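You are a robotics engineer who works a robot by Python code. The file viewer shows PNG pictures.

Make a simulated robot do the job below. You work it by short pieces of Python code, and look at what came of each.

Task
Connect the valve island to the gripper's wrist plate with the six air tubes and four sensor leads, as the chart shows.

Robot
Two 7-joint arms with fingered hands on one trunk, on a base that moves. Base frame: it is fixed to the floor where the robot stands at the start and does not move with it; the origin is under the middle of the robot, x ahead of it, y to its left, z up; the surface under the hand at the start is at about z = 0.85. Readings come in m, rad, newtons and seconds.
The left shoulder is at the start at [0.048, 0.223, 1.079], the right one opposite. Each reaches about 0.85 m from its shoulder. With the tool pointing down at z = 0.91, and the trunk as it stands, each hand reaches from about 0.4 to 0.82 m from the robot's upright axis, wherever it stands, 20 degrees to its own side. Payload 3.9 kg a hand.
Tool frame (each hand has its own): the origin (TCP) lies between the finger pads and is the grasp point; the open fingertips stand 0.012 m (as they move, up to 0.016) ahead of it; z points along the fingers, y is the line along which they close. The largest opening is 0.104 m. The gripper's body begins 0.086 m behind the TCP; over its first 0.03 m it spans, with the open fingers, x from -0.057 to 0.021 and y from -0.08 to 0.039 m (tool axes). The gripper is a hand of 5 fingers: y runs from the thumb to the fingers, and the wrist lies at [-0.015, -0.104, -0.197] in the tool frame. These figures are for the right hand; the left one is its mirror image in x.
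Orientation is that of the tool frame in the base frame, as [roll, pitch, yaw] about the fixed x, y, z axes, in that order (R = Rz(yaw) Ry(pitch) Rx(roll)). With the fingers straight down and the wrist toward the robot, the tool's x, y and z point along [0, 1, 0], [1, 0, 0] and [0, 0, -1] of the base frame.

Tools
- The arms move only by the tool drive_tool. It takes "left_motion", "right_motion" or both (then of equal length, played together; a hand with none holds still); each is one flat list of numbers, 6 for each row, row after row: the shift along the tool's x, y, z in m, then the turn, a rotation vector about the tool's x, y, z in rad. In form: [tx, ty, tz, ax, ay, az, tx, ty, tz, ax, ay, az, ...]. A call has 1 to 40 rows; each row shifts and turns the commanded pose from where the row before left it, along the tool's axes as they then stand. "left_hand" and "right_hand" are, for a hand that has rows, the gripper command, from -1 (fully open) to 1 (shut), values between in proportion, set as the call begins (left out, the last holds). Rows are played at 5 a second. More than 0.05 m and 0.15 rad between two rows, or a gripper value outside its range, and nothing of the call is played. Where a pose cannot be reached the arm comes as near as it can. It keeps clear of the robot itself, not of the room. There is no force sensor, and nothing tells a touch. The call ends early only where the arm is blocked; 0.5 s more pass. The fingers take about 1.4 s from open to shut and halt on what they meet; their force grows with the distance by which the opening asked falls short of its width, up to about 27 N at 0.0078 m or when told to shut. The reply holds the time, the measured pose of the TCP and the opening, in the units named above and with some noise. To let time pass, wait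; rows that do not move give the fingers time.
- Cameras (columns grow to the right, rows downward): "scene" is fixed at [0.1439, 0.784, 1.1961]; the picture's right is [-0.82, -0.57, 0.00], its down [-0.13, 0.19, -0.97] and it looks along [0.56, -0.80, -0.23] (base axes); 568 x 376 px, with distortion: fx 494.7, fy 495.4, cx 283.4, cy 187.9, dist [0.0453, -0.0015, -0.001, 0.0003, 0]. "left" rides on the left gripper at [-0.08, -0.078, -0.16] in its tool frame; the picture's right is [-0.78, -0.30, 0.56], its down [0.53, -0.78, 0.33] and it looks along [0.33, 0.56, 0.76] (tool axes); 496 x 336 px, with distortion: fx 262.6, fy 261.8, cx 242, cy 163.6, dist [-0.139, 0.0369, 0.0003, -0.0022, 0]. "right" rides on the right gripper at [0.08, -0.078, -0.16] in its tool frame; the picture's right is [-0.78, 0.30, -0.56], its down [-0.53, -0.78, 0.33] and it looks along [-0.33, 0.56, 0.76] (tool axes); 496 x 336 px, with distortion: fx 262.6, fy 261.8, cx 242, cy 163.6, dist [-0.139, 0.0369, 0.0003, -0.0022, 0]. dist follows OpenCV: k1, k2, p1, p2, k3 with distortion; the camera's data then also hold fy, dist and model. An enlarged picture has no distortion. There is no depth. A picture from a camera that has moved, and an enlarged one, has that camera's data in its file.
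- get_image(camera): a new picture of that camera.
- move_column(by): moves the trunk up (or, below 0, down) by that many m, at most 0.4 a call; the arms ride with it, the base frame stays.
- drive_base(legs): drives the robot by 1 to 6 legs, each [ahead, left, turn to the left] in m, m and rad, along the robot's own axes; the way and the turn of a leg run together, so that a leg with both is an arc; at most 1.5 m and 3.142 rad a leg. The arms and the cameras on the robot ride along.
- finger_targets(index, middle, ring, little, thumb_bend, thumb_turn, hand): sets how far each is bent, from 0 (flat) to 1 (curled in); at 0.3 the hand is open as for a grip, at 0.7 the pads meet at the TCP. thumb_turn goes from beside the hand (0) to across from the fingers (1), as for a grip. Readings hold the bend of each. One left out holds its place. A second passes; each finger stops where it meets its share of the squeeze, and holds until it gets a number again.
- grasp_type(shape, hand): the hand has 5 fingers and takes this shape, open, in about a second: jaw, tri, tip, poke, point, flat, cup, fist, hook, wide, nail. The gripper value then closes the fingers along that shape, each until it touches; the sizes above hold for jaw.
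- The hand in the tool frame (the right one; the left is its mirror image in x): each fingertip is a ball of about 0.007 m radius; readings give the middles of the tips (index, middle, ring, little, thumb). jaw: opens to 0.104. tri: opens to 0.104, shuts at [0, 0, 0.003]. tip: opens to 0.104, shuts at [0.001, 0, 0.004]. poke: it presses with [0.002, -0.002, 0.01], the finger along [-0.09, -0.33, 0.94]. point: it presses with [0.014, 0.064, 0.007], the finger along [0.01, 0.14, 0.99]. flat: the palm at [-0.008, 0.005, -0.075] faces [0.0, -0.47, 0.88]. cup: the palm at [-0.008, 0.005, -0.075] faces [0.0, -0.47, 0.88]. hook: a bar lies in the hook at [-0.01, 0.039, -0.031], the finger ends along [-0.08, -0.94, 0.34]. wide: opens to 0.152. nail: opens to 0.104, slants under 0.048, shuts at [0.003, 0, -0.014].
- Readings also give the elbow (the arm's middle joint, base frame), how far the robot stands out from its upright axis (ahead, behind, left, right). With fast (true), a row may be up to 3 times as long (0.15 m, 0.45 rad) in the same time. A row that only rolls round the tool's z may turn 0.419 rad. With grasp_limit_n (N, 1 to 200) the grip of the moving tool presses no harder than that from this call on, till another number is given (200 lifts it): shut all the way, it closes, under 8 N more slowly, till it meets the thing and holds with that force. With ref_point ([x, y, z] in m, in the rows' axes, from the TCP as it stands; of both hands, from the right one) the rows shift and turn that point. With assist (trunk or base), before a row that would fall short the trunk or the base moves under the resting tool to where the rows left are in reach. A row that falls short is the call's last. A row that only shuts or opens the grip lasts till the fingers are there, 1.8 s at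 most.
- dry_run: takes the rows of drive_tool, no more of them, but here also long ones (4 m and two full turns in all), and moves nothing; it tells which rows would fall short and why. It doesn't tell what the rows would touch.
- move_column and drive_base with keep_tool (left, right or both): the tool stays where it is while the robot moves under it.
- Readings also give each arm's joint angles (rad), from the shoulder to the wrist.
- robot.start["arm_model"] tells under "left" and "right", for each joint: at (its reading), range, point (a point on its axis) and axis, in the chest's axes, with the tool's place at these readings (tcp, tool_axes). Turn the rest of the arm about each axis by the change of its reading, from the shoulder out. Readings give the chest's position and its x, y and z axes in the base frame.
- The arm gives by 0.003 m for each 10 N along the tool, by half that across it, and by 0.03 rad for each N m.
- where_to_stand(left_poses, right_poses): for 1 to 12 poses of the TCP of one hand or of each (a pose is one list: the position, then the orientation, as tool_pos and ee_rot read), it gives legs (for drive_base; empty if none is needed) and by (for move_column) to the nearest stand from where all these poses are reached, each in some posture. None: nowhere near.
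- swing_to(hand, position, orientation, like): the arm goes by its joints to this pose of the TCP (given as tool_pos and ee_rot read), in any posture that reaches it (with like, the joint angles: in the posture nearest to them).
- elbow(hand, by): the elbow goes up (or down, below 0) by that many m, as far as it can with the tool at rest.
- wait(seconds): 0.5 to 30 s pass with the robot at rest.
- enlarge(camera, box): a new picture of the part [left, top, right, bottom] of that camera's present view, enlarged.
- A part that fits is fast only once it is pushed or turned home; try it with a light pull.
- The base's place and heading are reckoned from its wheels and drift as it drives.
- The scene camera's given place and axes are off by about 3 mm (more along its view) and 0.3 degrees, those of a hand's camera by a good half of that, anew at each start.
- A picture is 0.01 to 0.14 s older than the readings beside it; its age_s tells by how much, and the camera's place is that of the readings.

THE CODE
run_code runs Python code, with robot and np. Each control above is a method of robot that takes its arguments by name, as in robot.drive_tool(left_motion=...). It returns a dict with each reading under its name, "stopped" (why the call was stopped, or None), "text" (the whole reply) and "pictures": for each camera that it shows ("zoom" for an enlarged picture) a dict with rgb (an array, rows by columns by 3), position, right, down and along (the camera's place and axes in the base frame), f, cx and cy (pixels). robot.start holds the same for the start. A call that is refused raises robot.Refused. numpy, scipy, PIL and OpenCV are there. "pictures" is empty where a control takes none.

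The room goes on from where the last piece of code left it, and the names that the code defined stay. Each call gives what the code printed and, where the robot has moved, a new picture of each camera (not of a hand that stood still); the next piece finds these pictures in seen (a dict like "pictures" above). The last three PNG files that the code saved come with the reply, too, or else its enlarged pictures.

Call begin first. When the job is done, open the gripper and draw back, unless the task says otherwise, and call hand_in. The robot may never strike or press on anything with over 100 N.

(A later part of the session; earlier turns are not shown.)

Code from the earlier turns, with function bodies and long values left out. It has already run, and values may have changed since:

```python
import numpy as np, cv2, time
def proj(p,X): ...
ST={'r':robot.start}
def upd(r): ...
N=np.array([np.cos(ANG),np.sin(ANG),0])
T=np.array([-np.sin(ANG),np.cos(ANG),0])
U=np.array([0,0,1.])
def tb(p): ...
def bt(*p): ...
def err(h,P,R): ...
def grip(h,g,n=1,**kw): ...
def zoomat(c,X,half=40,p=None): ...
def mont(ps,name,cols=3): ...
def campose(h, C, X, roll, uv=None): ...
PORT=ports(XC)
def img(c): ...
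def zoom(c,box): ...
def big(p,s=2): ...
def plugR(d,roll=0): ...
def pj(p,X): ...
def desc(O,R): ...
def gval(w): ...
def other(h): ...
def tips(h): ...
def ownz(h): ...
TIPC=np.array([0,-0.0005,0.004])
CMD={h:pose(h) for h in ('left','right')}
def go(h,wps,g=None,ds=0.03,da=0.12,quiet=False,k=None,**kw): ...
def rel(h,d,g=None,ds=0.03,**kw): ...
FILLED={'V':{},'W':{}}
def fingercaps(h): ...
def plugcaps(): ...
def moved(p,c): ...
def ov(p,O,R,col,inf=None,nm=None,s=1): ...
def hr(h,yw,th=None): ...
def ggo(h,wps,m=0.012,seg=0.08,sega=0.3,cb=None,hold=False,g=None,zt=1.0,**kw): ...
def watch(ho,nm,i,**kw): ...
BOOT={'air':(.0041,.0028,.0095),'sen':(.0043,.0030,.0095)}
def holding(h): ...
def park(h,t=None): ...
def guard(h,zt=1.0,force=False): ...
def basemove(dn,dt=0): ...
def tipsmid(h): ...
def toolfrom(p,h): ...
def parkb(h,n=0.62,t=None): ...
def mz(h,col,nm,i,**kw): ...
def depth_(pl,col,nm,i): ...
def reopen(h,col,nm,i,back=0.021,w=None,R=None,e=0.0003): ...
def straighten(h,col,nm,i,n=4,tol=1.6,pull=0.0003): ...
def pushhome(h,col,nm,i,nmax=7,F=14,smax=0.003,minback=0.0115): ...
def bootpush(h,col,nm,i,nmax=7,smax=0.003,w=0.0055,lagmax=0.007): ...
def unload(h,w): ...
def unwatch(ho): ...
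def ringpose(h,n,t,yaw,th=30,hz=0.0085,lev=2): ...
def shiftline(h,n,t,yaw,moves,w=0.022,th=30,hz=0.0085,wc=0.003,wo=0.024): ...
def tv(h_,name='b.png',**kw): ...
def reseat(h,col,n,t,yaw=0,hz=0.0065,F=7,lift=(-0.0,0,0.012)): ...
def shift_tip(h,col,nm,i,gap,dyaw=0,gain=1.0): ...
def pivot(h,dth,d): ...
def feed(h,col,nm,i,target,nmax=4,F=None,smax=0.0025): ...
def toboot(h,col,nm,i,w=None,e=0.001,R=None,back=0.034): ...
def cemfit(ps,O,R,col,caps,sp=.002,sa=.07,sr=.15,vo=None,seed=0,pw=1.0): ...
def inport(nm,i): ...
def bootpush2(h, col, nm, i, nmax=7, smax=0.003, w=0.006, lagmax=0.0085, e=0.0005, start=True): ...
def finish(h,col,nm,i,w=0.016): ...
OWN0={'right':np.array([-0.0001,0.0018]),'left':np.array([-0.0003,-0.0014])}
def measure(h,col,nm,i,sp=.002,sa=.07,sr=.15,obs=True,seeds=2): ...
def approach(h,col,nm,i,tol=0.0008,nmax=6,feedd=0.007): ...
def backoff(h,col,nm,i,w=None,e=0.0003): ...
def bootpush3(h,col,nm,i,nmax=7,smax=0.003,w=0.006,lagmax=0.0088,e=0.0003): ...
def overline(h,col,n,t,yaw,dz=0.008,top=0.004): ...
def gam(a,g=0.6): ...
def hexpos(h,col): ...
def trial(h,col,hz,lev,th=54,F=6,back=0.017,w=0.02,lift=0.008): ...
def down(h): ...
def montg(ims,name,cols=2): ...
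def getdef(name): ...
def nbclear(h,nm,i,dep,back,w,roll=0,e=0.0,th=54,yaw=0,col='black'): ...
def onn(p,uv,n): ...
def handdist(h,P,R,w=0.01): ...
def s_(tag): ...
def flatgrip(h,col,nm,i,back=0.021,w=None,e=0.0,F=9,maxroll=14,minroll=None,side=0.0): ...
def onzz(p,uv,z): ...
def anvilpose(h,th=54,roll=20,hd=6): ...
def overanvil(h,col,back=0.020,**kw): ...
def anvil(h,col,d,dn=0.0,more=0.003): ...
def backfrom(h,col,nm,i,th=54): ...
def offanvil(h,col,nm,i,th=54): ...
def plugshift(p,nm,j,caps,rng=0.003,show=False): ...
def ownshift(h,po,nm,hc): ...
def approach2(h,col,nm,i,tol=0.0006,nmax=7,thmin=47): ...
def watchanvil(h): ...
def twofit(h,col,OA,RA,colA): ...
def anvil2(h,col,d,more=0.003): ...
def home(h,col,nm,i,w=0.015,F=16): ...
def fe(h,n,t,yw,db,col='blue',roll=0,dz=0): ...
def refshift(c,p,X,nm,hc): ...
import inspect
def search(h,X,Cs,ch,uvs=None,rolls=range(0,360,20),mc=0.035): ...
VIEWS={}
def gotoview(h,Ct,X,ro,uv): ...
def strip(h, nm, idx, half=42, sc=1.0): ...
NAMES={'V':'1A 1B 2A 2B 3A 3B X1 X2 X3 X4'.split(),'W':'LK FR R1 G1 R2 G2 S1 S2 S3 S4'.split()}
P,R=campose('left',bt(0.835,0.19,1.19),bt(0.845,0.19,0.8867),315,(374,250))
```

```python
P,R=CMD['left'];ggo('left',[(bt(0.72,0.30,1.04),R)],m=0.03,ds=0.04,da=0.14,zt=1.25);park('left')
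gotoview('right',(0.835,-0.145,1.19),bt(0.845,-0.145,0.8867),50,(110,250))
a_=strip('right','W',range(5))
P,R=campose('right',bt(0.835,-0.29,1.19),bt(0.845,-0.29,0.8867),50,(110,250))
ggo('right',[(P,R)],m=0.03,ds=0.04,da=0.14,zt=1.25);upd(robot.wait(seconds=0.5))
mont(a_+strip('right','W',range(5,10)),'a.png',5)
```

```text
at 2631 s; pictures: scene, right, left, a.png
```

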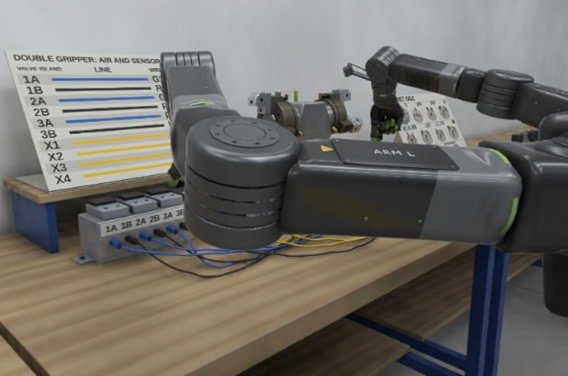

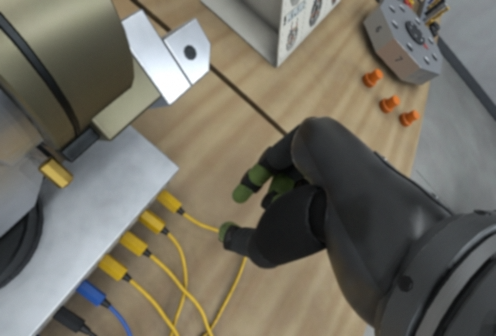

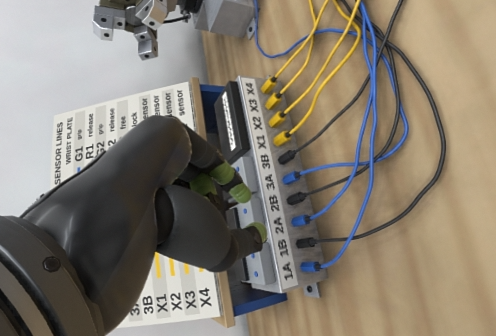

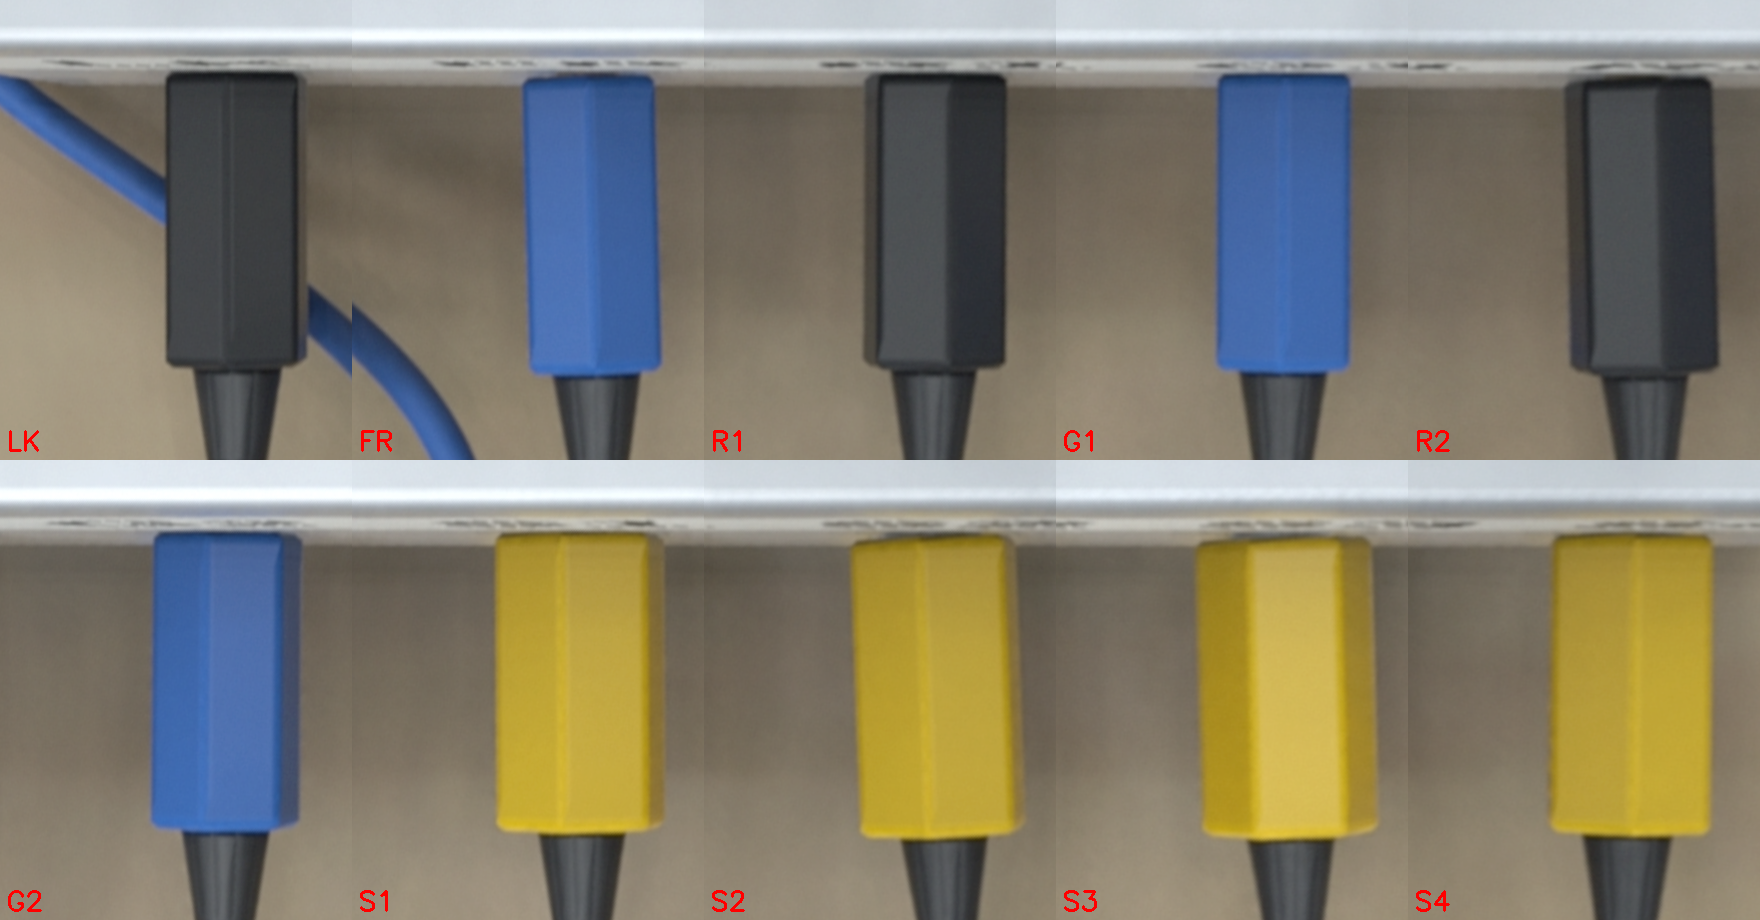

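```python
for f in ['bootpush3','bootpush2','bootpush','backoff','release','unload','flatgrip','rel','go','hr','graspR','level','holding','tips','tipsmid','gval','grip','fclear','ownshift','plugshift','refshift']:
    if f not in globals(): print('no',f);continue
    s=getdef(f)
    if s is None:
        try: s=inspect.getsource(globals()[f])
        except Exception as e: s=f+str(inspect.signature(globals()[f]))
    print(s)
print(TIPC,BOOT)
```

```text
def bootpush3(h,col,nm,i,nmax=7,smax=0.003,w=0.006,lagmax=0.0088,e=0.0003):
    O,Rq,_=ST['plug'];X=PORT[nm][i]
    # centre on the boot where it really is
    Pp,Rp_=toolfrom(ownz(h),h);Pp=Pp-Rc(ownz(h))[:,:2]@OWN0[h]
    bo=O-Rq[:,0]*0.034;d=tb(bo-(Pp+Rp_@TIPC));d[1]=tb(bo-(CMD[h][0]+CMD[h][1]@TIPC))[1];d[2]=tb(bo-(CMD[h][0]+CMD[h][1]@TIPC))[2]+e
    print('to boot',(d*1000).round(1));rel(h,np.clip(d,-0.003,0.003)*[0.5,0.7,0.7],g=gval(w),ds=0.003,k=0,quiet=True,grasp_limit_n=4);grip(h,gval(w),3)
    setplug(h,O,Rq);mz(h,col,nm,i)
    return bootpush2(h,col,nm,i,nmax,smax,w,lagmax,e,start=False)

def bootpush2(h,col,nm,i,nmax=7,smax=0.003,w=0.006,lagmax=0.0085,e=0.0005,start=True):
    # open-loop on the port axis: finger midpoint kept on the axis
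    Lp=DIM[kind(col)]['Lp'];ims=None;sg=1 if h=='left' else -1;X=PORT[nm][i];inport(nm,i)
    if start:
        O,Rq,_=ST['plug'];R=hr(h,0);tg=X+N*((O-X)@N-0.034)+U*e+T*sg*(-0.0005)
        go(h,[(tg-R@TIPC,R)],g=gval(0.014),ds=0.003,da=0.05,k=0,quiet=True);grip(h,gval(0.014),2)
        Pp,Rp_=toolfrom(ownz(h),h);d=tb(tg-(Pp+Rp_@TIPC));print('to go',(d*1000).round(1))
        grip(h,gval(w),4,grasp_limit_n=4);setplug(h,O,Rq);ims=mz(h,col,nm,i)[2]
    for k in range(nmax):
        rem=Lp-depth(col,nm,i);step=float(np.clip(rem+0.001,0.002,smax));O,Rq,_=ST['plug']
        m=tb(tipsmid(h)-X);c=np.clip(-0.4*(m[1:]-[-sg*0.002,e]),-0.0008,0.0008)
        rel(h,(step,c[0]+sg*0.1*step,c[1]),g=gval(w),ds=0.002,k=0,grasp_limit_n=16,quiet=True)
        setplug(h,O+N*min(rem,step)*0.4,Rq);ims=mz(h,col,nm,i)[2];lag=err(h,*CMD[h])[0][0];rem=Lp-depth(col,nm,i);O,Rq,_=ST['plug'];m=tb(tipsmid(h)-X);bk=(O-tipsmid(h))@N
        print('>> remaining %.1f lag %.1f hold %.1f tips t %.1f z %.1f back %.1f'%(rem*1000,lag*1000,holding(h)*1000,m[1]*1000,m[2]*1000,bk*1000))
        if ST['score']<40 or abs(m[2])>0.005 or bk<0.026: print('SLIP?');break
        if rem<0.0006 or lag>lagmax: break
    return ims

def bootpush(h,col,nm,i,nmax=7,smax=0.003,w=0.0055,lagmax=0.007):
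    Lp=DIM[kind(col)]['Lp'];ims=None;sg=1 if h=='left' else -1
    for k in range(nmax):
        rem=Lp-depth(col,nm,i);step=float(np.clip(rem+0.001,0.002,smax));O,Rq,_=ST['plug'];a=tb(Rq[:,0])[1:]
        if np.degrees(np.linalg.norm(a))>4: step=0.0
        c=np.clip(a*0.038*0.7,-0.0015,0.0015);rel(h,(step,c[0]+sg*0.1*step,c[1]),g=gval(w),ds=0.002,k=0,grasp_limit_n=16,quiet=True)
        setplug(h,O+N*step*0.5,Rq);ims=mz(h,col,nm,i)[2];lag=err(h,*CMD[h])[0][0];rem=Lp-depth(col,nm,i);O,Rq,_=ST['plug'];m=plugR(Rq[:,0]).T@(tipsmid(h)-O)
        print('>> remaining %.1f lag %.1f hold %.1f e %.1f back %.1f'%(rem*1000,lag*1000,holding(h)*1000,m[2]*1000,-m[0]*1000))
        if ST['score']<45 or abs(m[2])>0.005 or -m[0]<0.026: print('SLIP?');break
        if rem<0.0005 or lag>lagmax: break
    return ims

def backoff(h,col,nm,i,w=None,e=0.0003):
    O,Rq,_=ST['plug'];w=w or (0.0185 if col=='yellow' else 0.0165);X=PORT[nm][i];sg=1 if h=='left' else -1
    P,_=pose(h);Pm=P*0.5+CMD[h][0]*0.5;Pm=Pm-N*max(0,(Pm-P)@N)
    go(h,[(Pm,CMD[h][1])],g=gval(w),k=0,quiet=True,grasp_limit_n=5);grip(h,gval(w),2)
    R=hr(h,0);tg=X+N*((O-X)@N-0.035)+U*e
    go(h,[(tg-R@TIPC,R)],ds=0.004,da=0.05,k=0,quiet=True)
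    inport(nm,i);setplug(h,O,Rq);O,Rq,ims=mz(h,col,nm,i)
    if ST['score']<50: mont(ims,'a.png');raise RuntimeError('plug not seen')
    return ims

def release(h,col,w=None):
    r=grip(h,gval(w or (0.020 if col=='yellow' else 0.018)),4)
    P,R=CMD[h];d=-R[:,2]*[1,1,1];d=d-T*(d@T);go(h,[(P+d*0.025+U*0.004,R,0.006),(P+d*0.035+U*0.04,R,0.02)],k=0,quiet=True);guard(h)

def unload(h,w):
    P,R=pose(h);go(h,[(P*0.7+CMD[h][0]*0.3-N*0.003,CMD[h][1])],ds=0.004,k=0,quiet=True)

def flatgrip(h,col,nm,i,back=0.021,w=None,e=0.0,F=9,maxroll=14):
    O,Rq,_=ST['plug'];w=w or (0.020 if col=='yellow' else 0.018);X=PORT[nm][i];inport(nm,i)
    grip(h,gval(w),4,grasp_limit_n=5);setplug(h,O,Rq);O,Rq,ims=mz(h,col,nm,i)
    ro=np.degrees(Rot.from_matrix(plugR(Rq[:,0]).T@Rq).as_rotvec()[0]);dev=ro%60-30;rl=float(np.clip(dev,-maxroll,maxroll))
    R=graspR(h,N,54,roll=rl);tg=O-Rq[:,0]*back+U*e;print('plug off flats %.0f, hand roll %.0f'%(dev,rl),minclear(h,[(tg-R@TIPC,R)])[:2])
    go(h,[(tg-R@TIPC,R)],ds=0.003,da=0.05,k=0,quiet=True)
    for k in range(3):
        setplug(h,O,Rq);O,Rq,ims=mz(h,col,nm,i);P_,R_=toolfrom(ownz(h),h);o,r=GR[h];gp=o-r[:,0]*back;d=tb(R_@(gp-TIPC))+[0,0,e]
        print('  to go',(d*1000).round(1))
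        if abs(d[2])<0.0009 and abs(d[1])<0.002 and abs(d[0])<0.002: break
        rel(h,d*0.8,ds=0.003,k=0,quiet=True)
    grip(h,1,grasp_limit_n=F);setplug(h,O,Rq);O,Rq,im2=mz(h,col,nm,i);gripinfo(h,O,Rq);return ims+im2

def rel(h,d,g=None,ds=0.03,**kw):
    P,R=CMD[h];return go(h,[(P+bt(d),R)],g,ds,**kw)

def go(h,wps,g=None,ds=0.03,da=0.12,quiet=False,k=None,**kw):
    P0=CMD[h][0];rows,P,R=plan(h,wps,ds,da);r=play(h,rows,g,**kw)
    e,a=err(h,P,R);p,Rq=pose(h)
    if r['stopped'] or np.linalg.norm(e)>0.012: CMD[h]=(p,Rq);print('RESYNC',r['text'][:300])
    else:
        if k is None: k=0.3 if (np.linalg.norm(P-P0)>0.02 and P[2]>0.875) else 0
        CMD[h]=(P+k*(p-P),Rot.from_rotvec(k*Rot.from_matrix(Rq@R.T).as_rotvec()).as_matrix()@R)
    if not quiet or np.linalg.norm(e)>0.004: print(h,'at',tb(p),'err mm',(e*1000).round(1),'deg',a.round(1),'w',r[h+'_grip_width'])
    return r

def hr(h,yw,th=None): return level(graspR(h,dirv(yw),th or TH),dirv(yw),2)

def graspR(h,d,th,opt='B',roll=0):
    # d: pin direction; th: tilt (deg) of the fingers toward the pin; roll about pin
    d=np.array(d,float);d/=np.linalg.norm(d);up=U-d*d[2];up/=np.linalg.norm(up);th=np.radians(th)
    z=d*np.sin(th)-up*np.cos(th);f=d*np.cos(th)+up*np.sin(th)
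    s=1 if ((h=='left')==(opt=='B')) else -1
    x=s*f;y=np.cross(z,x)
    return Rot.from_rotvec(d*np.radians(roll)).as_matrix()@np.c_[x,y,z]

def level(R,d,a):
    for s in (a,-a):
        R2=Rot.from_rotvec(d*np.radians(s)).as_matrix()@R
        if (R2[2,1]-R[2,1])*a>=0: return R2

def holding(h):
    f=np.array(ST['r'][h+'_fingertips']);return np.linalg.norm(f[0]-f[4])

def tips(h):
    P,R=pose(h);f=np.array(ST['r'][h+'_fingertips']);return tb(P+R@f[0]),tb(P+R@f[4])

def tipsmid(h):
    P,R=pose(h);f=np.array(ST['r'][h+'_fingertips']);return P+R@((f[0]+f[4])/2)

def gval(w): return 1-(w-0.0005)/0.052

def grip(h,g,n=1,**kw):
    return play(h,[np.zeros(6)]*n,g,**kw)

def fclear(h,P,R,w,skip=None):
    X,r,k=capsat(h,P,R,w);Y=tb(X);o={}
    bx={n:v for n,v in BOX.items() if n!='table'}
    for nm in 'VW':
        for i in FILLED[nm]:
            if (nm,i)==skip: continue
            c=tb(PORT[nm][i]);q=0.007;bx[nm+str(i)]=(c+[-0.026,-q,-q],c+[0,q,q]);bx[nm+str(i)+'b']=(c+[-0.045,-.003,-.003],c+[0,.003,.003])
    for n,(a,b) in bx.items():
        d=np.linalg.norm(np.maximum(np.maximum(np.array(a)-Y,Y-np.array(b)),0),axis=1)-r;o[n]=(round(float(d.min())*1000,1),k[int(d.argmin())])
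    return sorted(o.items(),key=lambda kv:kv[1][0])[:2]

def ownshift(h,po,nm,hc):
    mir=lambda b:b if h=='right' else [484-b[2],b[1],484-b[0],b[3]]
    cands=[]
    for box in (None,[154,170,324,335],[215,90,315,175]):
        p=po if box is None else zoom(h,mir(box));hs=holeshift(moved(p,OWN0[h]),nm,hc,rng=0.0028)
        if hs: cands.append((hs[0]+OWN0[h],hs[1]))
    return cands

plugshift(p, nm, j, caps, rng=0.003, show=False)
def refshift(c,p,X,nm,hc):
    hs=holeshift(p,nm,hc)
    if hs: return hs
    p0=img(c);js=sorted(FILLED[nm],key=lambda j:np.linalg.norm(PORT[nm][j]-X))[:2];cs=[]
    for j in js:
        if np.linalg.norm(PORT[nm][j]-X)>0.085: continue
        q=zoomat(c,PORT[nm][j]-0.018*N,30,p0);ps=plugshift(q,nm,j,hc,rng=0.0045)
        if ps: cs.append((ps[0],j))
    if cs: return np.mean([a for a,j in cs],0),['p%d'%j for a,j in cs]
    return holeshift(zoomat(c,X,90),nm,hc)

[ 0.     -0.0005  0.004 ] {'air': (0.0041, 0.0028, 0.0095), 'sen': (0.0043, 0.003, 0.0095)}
at 2631 s; pictures: none, as the robot has not moved
```

```python
P,R=CMD['right'];ggo('right',[(bt(0.72,-0.30,1.04),R)],m=0.03,ds=0.04,da=0.14,zt=1.25);park('right')
def findseated(h,nm,i,obs=True,X0=None):
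    cl=FILLED[nm][i];X=PORT[nm][i] if X0 is None else X0;caps=fingercaps('left')+fingercaps('right');F_=FILLED[nm].pop(i);caps+=plugcaps();FILLED[nm][i]=F_
    ps=[moved(zoomat(h,X-0.02*N,42),OWN0[h])];vo=[.0002]
    if obs: ps.append(zoomat(other(h),X-0.015*N,42));vo.append(.001)
    fits=[cemfit(ps,X,plugR(N,r_),cl,caps,.002,.03,.3,vo,seed=k) for k,r_ in enumerate((0,np.pi/9,-np.pi/9))];fits.sort(key=lambda f:-f[2]['score']);O,Rq,inf=fits[0]
    print(NAMES[nm][i],desc(O,Rq),'vs map mm',(tb(O-PORT[nm][i])*1000).round(1),inf['good'],inf['n'],inf['off'],[round(f[2]['score']) for f in fits])
    return O,Rq,[ov(p,O,Rq,cl,f_,nm,1.4) for p,f_ in zip(inf['ps'],inf['info'])]
def hover(h,nm,i,dz=0.03,w=0.013,X=None):
    X=PORT[nm][i] if X is None else X;R=hr(h,0);tg=X-N*0.040+U*dz;p=tb(CMD[h][0]);wp=[]
    if p[2]>0.96 : wp.append((tg-N*0.03+U*0.04-R@TIPC,R))
    ggo(h,wp+[(tg-R@TIPC,R)],g=gval(w),m=0.008,ds=0.03,da=0.12);guard(h,force=True)
h='left';col='yellow';nm='V';i=8;inport(None,0)
hover(h,nm,i);watch('right',nm,i,az=62)
O,Rq,ims=findseated(h,nm,i);mont(ims,'a.png',2)
```

```text
X3 O [0.8468 0.1598 0.8849] yaw 2.4 pitch 0.8 roll 29 vs map mm [-0.1 -2.5 -1.8] [205, 172] [206, 178] [ 0.1 -0.   3.   1.1] [165, 161, 160]
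at 2656 s; pictures: scene, right, left, a.png
```

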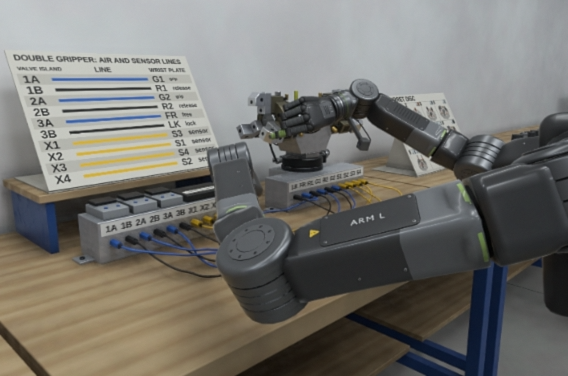

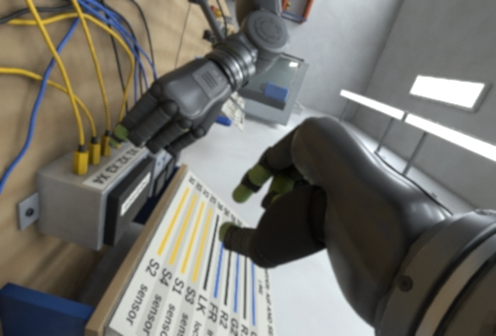

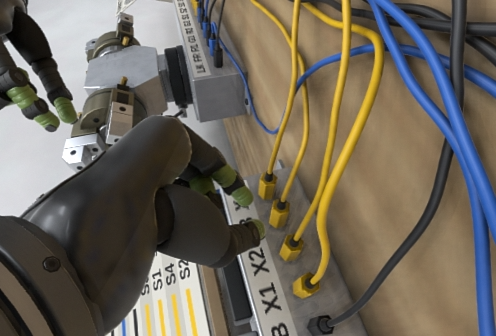

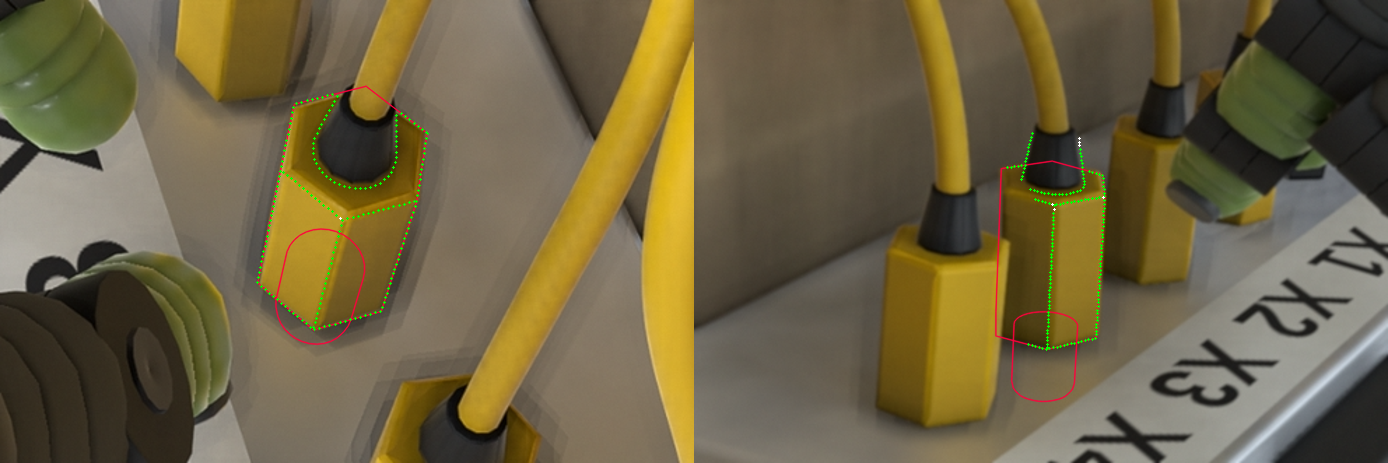

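```python
def lower(h,Xa,back=0.037,dz=0.0):
    R=hr(h,0);tg=Xa-N*back+U*dz
    go(h,[(tg+U*0.015-R@TIPC,R,0.008),(tg-R@TIPC,R,0.004)],k=0,quiet=True);grip(h,None,1)
def look2(h,Xa):
    po=ownz(h);im=po['rgb'].copy();P_,R_=toolfrom(po,h);f=np.array(ST['r'][h+'_fingertips'])
    for q_,c_ in ((f[0],(255,0,255)),(f[4],(255,0,255)),((f[0]+f[4])/2,(0,255,255))):
        u=pj(po,(P_+R_@q_)[None])[0];cv2.drawMarker(im,(int(u[0]),int(u[1])),c_,0,14,1)
    p2=zoomat(other(h),Xa-0.02*N,42);print('tips',*tips(h),'lag',(err(h,*CMD[h])[0]*1000).round(1),'hold %.1f'%(holding(h)*1000))
    return [big(im,1.4),big(p2['rgb'],1.4)]
Xa=bt(0.8468,0.159,0.886)
lower(h,Xa);mont(look2(h,Xa),'a.png',2)
```

```text
tips [0.8099 0.146  0.8862] [0.8089 0.173  0.8862] lag [-0.4 -0.2 -0.3] hold 27.0
at 2659 s; pictures: scene, left, a.png
```

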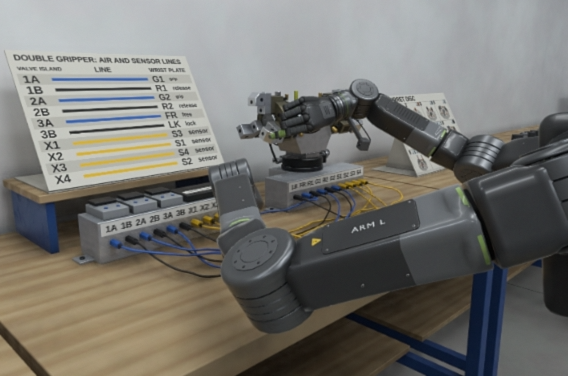

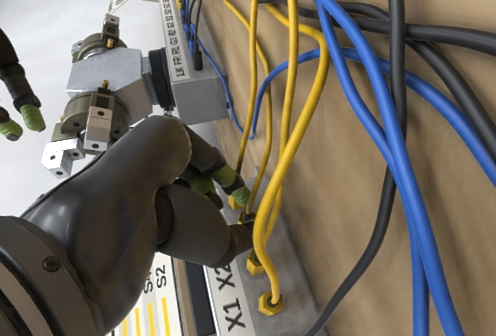

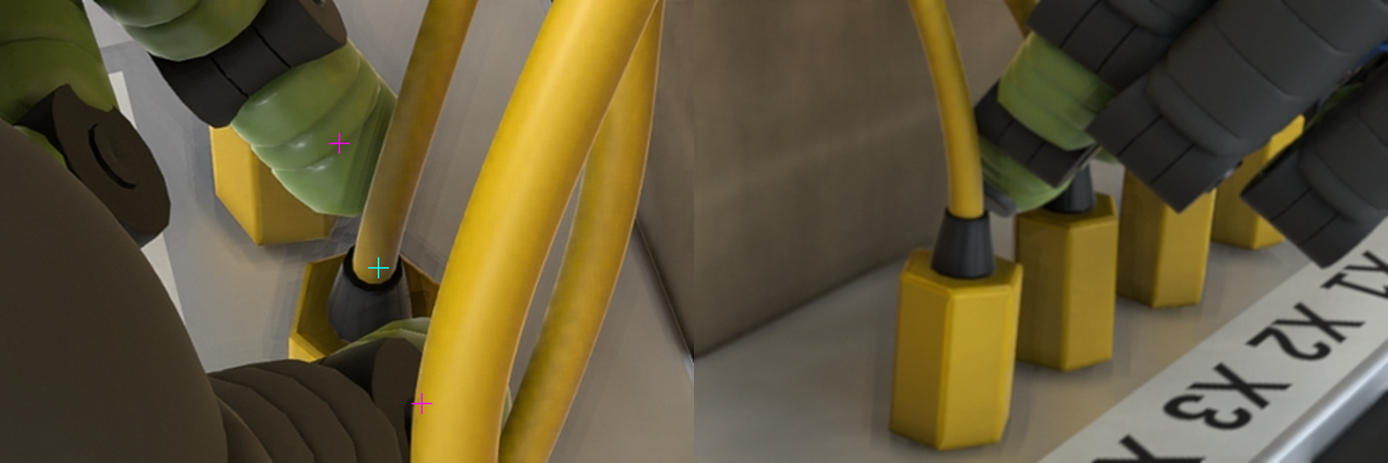

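```python
def sub(a,b,c,hw=(26,16),rg_=14):
    u,v=int(c[0]),int(c[1]);g=lambda x:cv2.GaussianBlur(x.astype(np.float32),(0,0),1.0)
    A_=g(a)[v-hw[1]:v+hw[1],u-hw[0]:u+hw[0]];B_=g(b)[v-hw[1]-rg_:v+hw[1]+rg_,u-hw[0]-rg_:u+hw[0]+rg_]
    m=cv2.matchTemplate(B_,A_,cv2.TM_CCOEFF_NORMED);y,x=np.unravel_index(m.argmax(),m.shape);y=min(max(y,1),m.shape[0]-2);x=min(max(x,1),m.shape[1]-2)
    pk=lambda l,c0,r:0.5*(l-r)/(l-2*c0+r)
    return np.array([x+pk(*m[y,x-1:x+2])-rg_,y+pk(*m[y-1:y+2,x])-rg_]),m.max()
class Track:
    def __init__(s,h,Xa):
        s.c=other(h);p0=img(s.c);u,v=proj(p0,Xa-0.012*N);s.box=[u-42,v-28,u+42,v+28];s.p=zoom(s.c,s.box);s.a=s.p['rgb'];s.X=Xa
        sg=1 if h=='left' else -1
        s.u=pj(s.p,(Xa-0.001*N-sg*0.005*T+0.003*U)[None])[0];s.r=pj(s.p,(Xa+0.026*U-sg*0.008*T)[None])[0];H_,W_=s.a.shape[:2];s.r=np.clip(s.r,[56,46],[W_-57,H_-47])
        s.d=pj(s.p,(Xa+0.001*N)[None])[0]-pj(s.p,Xa[None])[0];s.ims=[]
    def __call__(s,txt=''):
        b=zoom(s.c,s.box)['rgb'];d1,m1=sub(s.a,b,s.u);d0,m0=sub(s.a,b,s.r,(40,30));x=(d1-d0)@s.d/(s.d@s.d)
        print(txt,'plug moved in %.2f mm (match %.2f %.2f, ref %s) lag %.1f hold %.1f'%(x,m1,m0,d0.round(1),err(h,*CMD[h])[0][0]*1000,holding(h)*1000),'tips',(tb(tipsmid(h)-s.X)*1000).round(1))
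        im=b.copy();cv2.rectangle(im,(int(s.u[0]-26),int(s.u[1]-16)),(int(s.u[0]+26),int(s.u[1]+16)),(255,0,0),1);s.ims.append(im);return x
tr=Track(h,bt(0.8468,0.1598,0.8875));tr('start')
rel(h,(0.003,0,0),ds=0.002,k=0,quiet=True);grip(h,gval(0.004),5,grasp_limit_n=5);tr('pinched')
for k in range(2):
    rel(h,(-0.001,0,0),ds=0.001,k=0,quiet=True);grip(h,None,2);tr('pull')
mont(tr.ims+[ownz(h)],'a.png',3)
```

```text
start plug moved in -0.01 mm (match 1.00 1.00, ref [0. 0.]) lag -0.4 hold 27.0 tips [-37.4  -0.3  -1.3]
pinched plug moved in -0.09 mm (match 1.00 1.00, ref [0.1 0. ]) lag -1.6 hold 16.9 tips [-33.7  -2.7   0. ]
pull plug moved in -0.17 mm (match 1.00 1.00, ref [ 0.1 -0.1]) lag -0.4 hold 16.9 tips [-35.9  -1.2  -0.5]
pull plug moved in -0.25 mm (match 1.00 0.99, ref [ 0.9 -0.4]) lag -0.8 hold 16.9 tips [-36.5  -0.7  -0.7]
at 2664 s; pictures: scene, left, a.png
```

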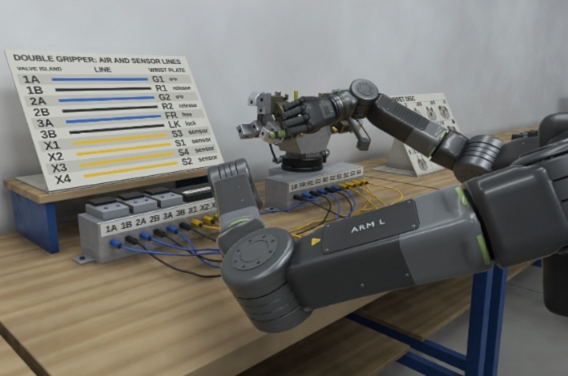

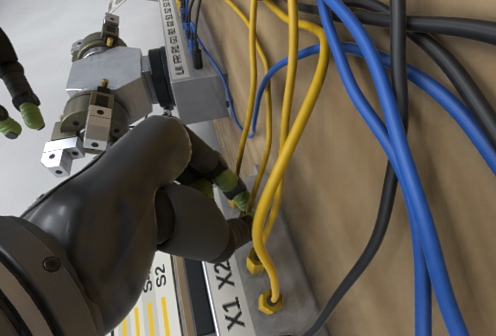

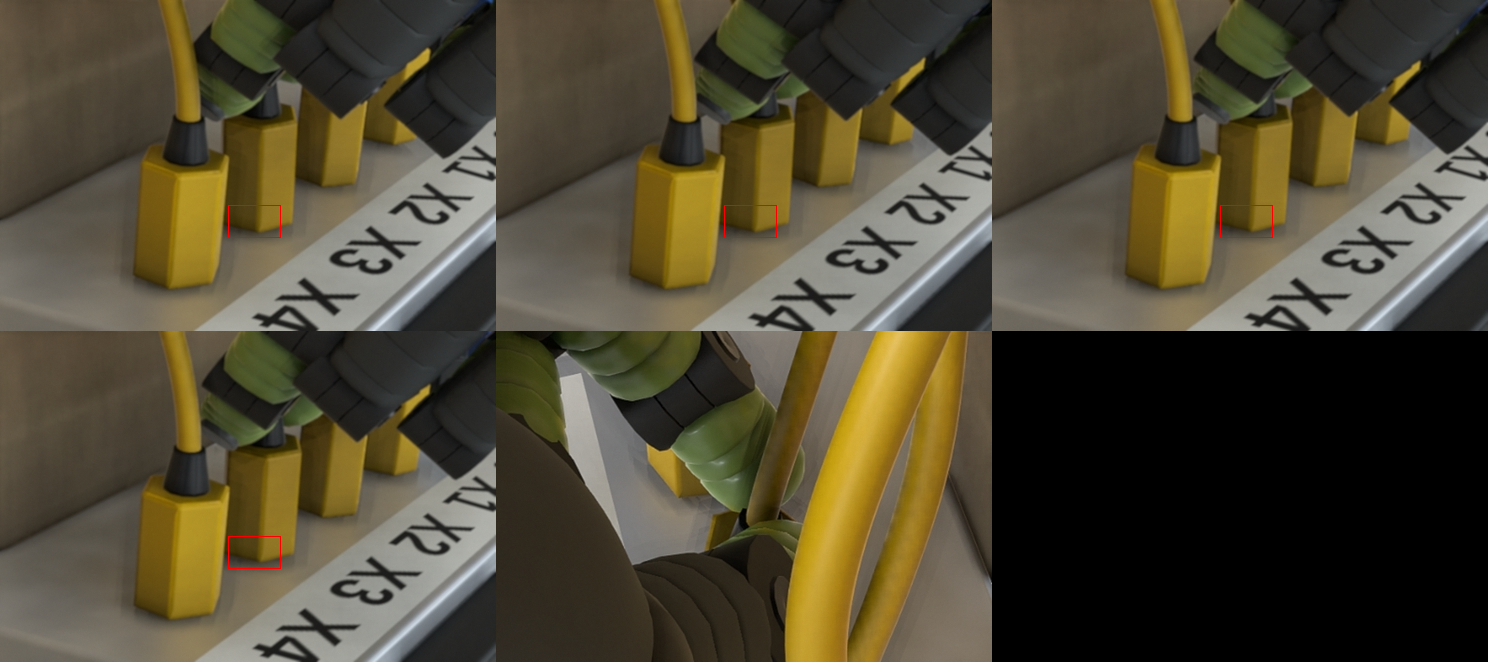

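```python
def pressin(h,tr,nmax=7,lagmax=0.0055,w=0.006):
    sg=1 if h=='left' else -1
    grip(h,gval(w),3,grasp_limit_n=16)
    for k in range(nmax):
        lag=err(h,*CMD[h])[0][0];st=0.002
        rel(h,(st,sg*0.1*st,0),g=gval(w),ds=0.002,k=0,quiet=True);x=tr('push');lag=err(h,*CMD[h])[0][0];m=tb(tipsmid(h)-tr.X)
        if lag>lagmax or m[0]>-0.026 or abs(m[2])>0.005: break
tr.ims=[];pressin(h,tr)
mont(tr.ims[-5:]+[ownz(h)],'a.png',3)
```

```text
push plug moved in -0.22 mm (match 1.00 1.00, ref [-0.2  0.1]) lag -0.9 hold 20.8 tips [-34.4  -1.1  -1.4]
push plug moved in -0.20 mm (match 1.00 1.00, ref [0.1 0. ]) lag -0.5 hold 20.8 tips [-32.9  -1.3  -0.4]
push plug moved in -0.17 mm (match 0.99 0.98, ref [-0.6  0.4]) lag -0.7 hold 21.0 tips [-30.4  -0.6  -0.6]
push plug moved in -0.18 mm (match 0.99 0.99, ref [-0.7  0.9]) lag 1.7 hold 21.0 tips [-30.7  -0.9  -1.1]
push plug moved in 0.02 mm (match 0.99 0.99, ref [-1.3  1.4]) lag 1.5 hold 21.0 tips [-28.6   0.2  -2. ]
left at [0.8152 0.1599 0.8892] err mm [ 4.4 -0.1 -0.8] deg [ 0.1 -0.4  0.1] w 0.004
push plug moved in 0.15 mm (match 0.99 0.98, ref [-2.6  2.5]) lag 4.4 hold 21.0 tips [-29.5   0.6  -1. ]
left at [0.816  0.1589 0.8891] err mm [ 5.6  1.1 -0.7] deg [ 0.1 -0.5  0.1] w 0.0065
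push plug moved in 0.17 mm (match 0.99 0.99, ref [-2.7  3. ]) lag 5.6 hold 21.0 tips [-28.7  -0.4  -1.1]
at 2671 s; pictures: scene, left, a.png
```

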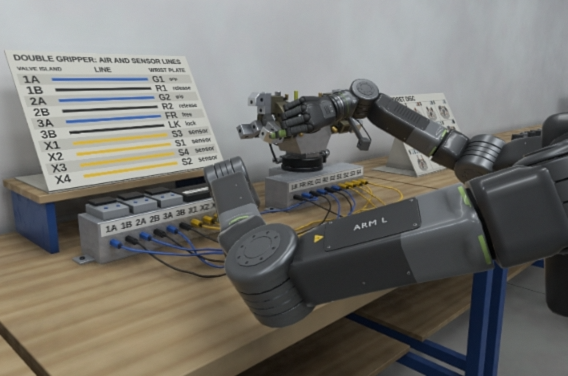

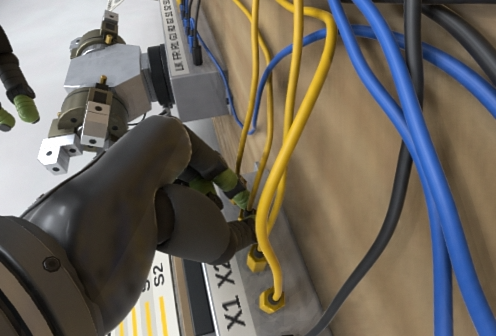

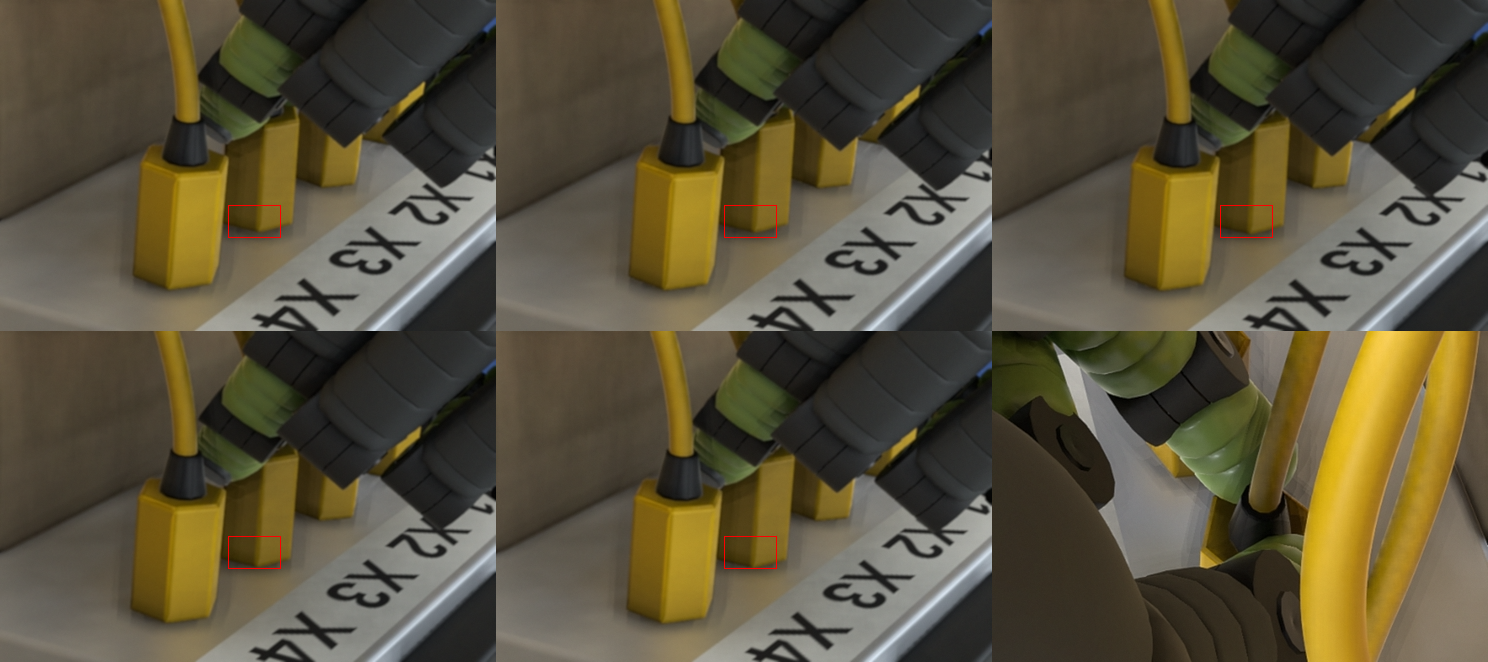

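```python
tr.ims=[]
O,Rq,ims=findseated(h,nm,i,X0=bt(0.8468,0.1598,0.886))
for k in range(2):
    rel(h,(0,0.0012,0),ds=0.001,k=0,quiet=True);tr('side')
O,Rq,im2=findseated(h,nm,i,X0=bt(0.8468,0.1598,0.886))
mont(ims+im2,'a.png',2)
```

```text
X3 O [0.8478 0.1613 0.8852] yaw -0.8 pitch -0.2 roll 25 vs map mm [ 0.8 -1.  -1.6] [32, 101] [33, 101] [ 0.1 -0.   1.2  0.7] [60, 59, 57]
left at [0.8157 0.1593 0.8891] err mm [ 5.9  1.9 -0.7] deg [ 0.1 -0.5  0.1] w 0.0059
side plug moved in 0.17 mm (match 0.99 0.99, ref [-3.3  2.9]) lag 5.9 hold 20.0 tips [-29.1  -0.5  -0.9]
left at [0.816  0.1597 0.8892] err mm [ 5.6  2.7 -0.8] deg [ 0.1 -0.5  0.1] w 0.0056
side plug moved in 0.17 mm (match 0.99 0.99, ref [-2.  2.]) lag 5.6 hold 20.9 tips [-28.4  -0.5  -0.9]
X3 O [0.8474 0.1609 0.8852] yaw -0.9 pitch -0.5 roll 25 vs map mm [ 0.5 -1.5 -1.5] [32, 99] [34, 100] [ 0.1 -0.   1.4  0.8] [58, 57, 55]
at 2672 s; pictures: scene, a.png
```

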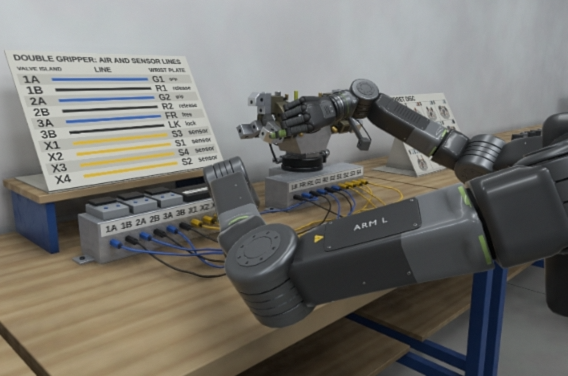

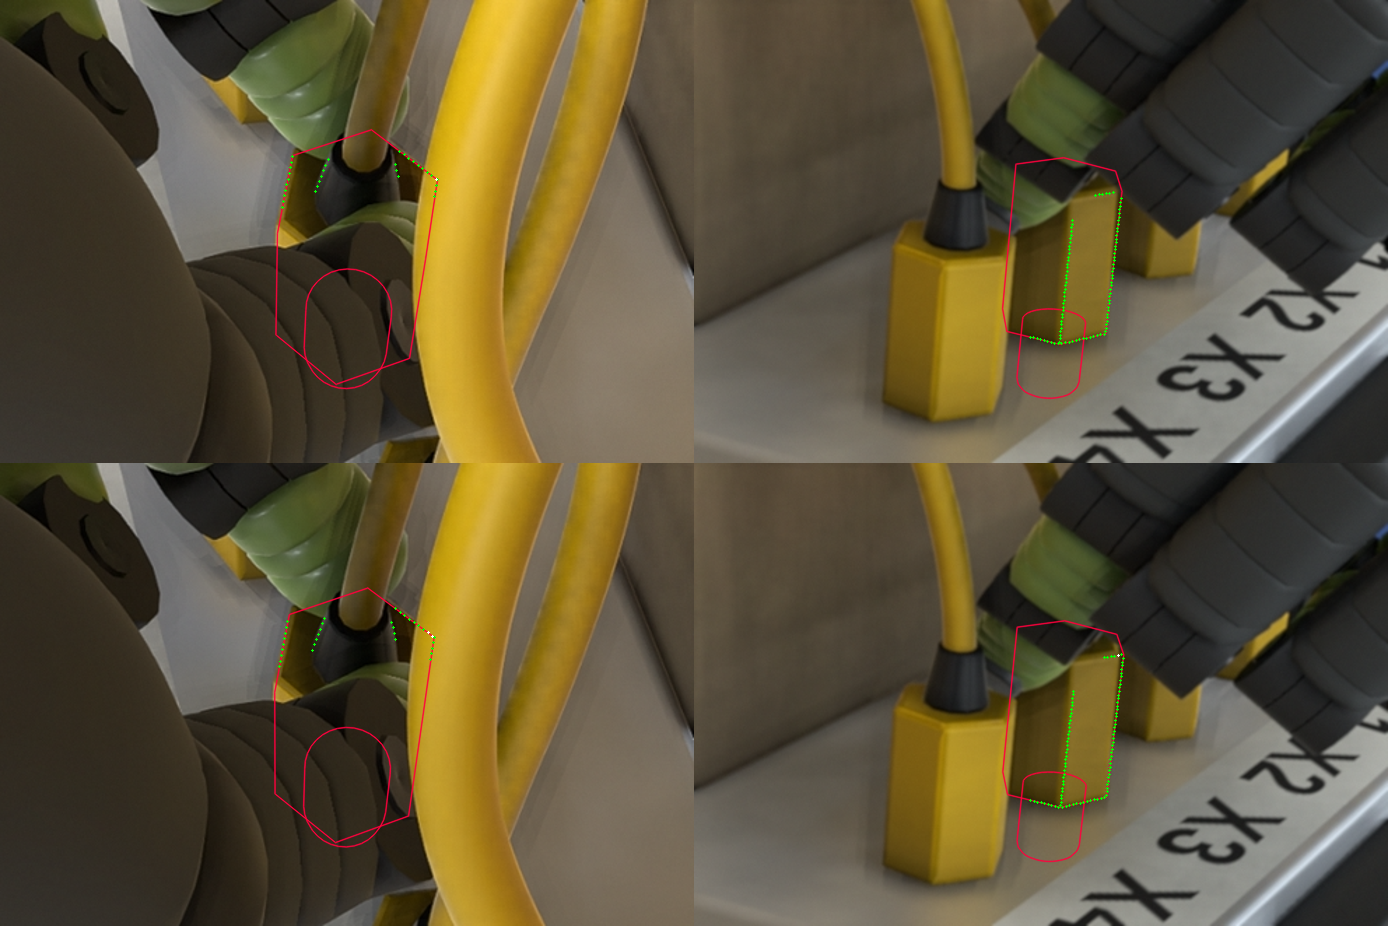

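```python
def easeoff(h,tr,side=0.0):
    sg=1 if h=='left' else -1;lag=err(h,*CMD[h])[0][0]
    if side: rel(h,(0,side,0),ds=0.002,k=0,quiet=True)
    rel(h,(-lag*0.6,-sg*0.06*lag,0),ds=0.002,k=0,quiet=True)
    grip(h,gval(0.011),3,grasp_limit_n=5)
    rel(h,(-lag*0.4-0.006,-sg*0.04*lag,0),ds=0.003,k=0,quiet=True);tr('off')
    rel(h,(-0.002,0,0.03),ds=0.006,k=0,quiet=True);tr('clear')
tr.ims=[];easeoff(h,tr,side=-0.0024)
O,Rq,ims=findseated(h,nm,i)
i=6;hover(h,nm,i)
O,Rq,im2=findseated(h,nm,i);mont(ims+im2,'a.png',2)
```

```text
left at [0.8162 0.1603 0.8888] err mm [ 5.3 -0.3 -0.4] deg [ 0.1 -0.5  0. ] w 0.0072
off plug moved in 0.16 mm (match 0.99 1.00, ref [ 0.3 -0.2]) lag -1.8 hold 17.7 tips [-32.4   1.1   0.6]
clear plug moved in 0.15 mm (match 0.99 0.99, ref [-0.6 -0.2]) lag -0.7 hold 24.5 tips [-35.5  -0.5  28.8]
X3 O [0.8474 0.1604 0.8867] yaw -0.1 pitch -0.3 roll 26 vs map mm [ 0.5 -1.9 -0. ] [197, 184] [200, 196] [ 0.1 -0.1  2.1  0.1] [175, 174, 173]
X1 O [0.8465 0.221  0.8873] yaw -3.3 pitch -0.6 roll 17 vs map mm [-0.3 -1.4  0.6] [227, 188] [228, 190] [ 0.  -0.   1.5 -0.1] [187, 187, 185]
at 2679 s; pictures: scene, left, a.png
```

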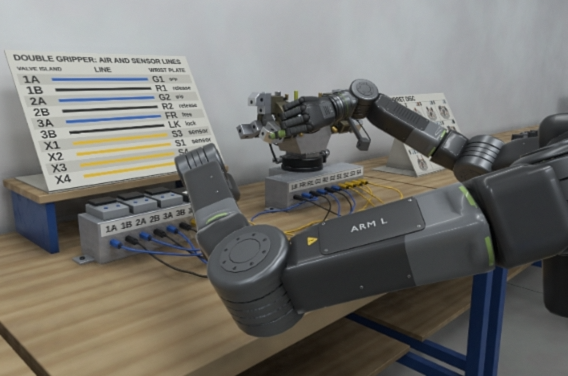

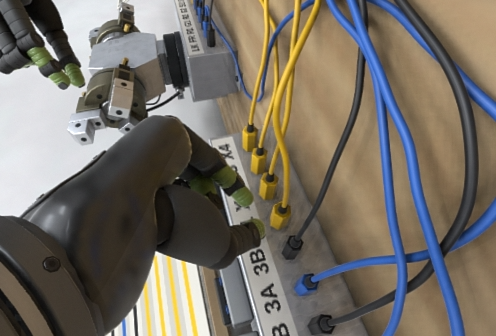

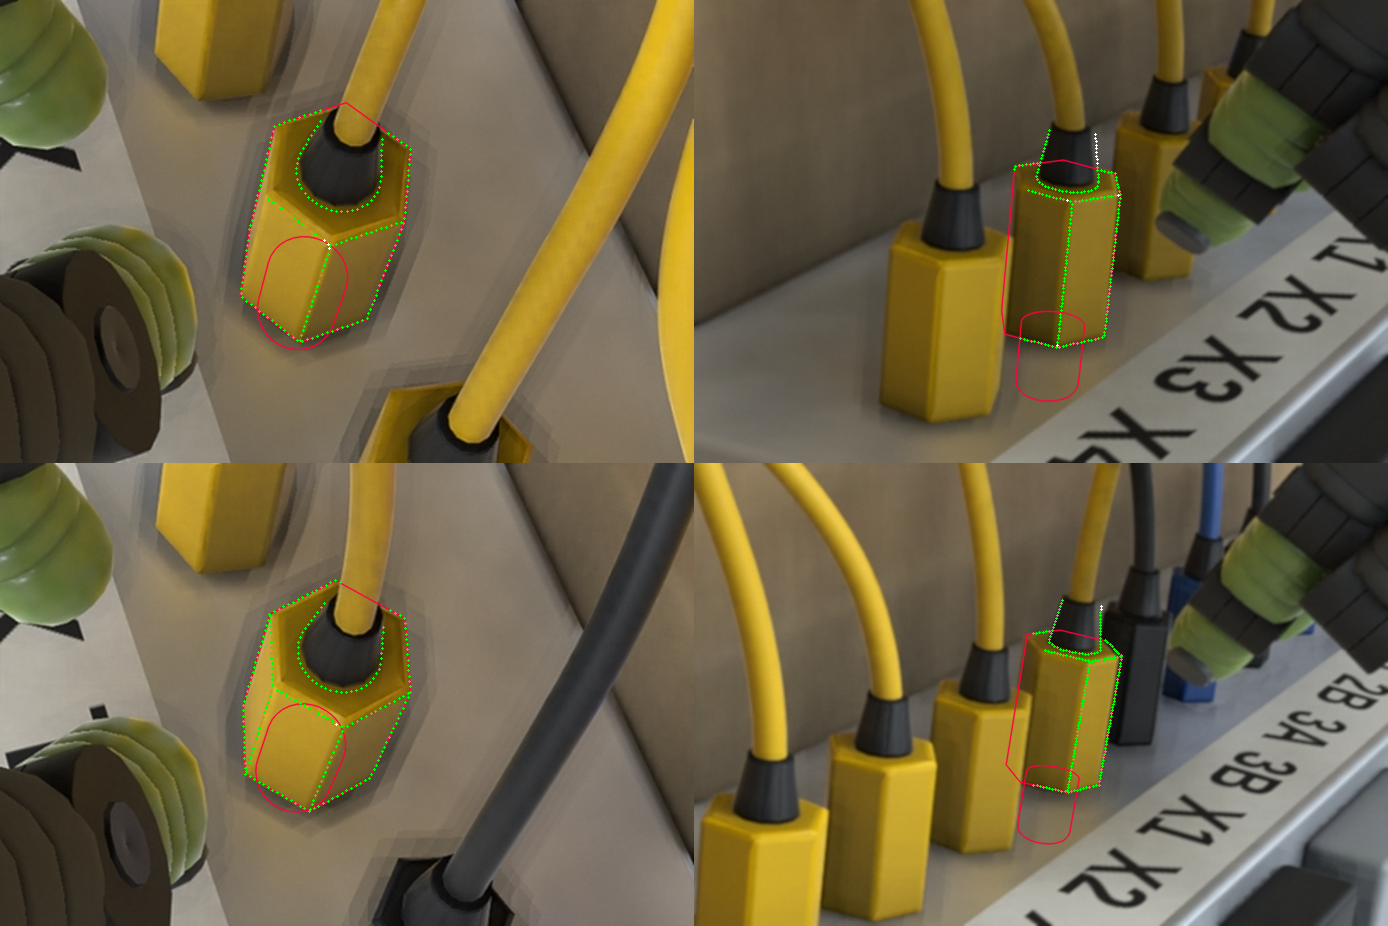

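```python
Xa=bt(0.847,0.2215,0.8868)
lower(h,Xa);mont(look2(h,Xa),'a.png',2)
```

```text
tips [0.8086 0.2087 0.8863] [0.809  0.2361 0.8872] lag [ 0.9 -0.9  0.1] hold 27.4
at 2681 s; pictures: scene, left, a.png
```

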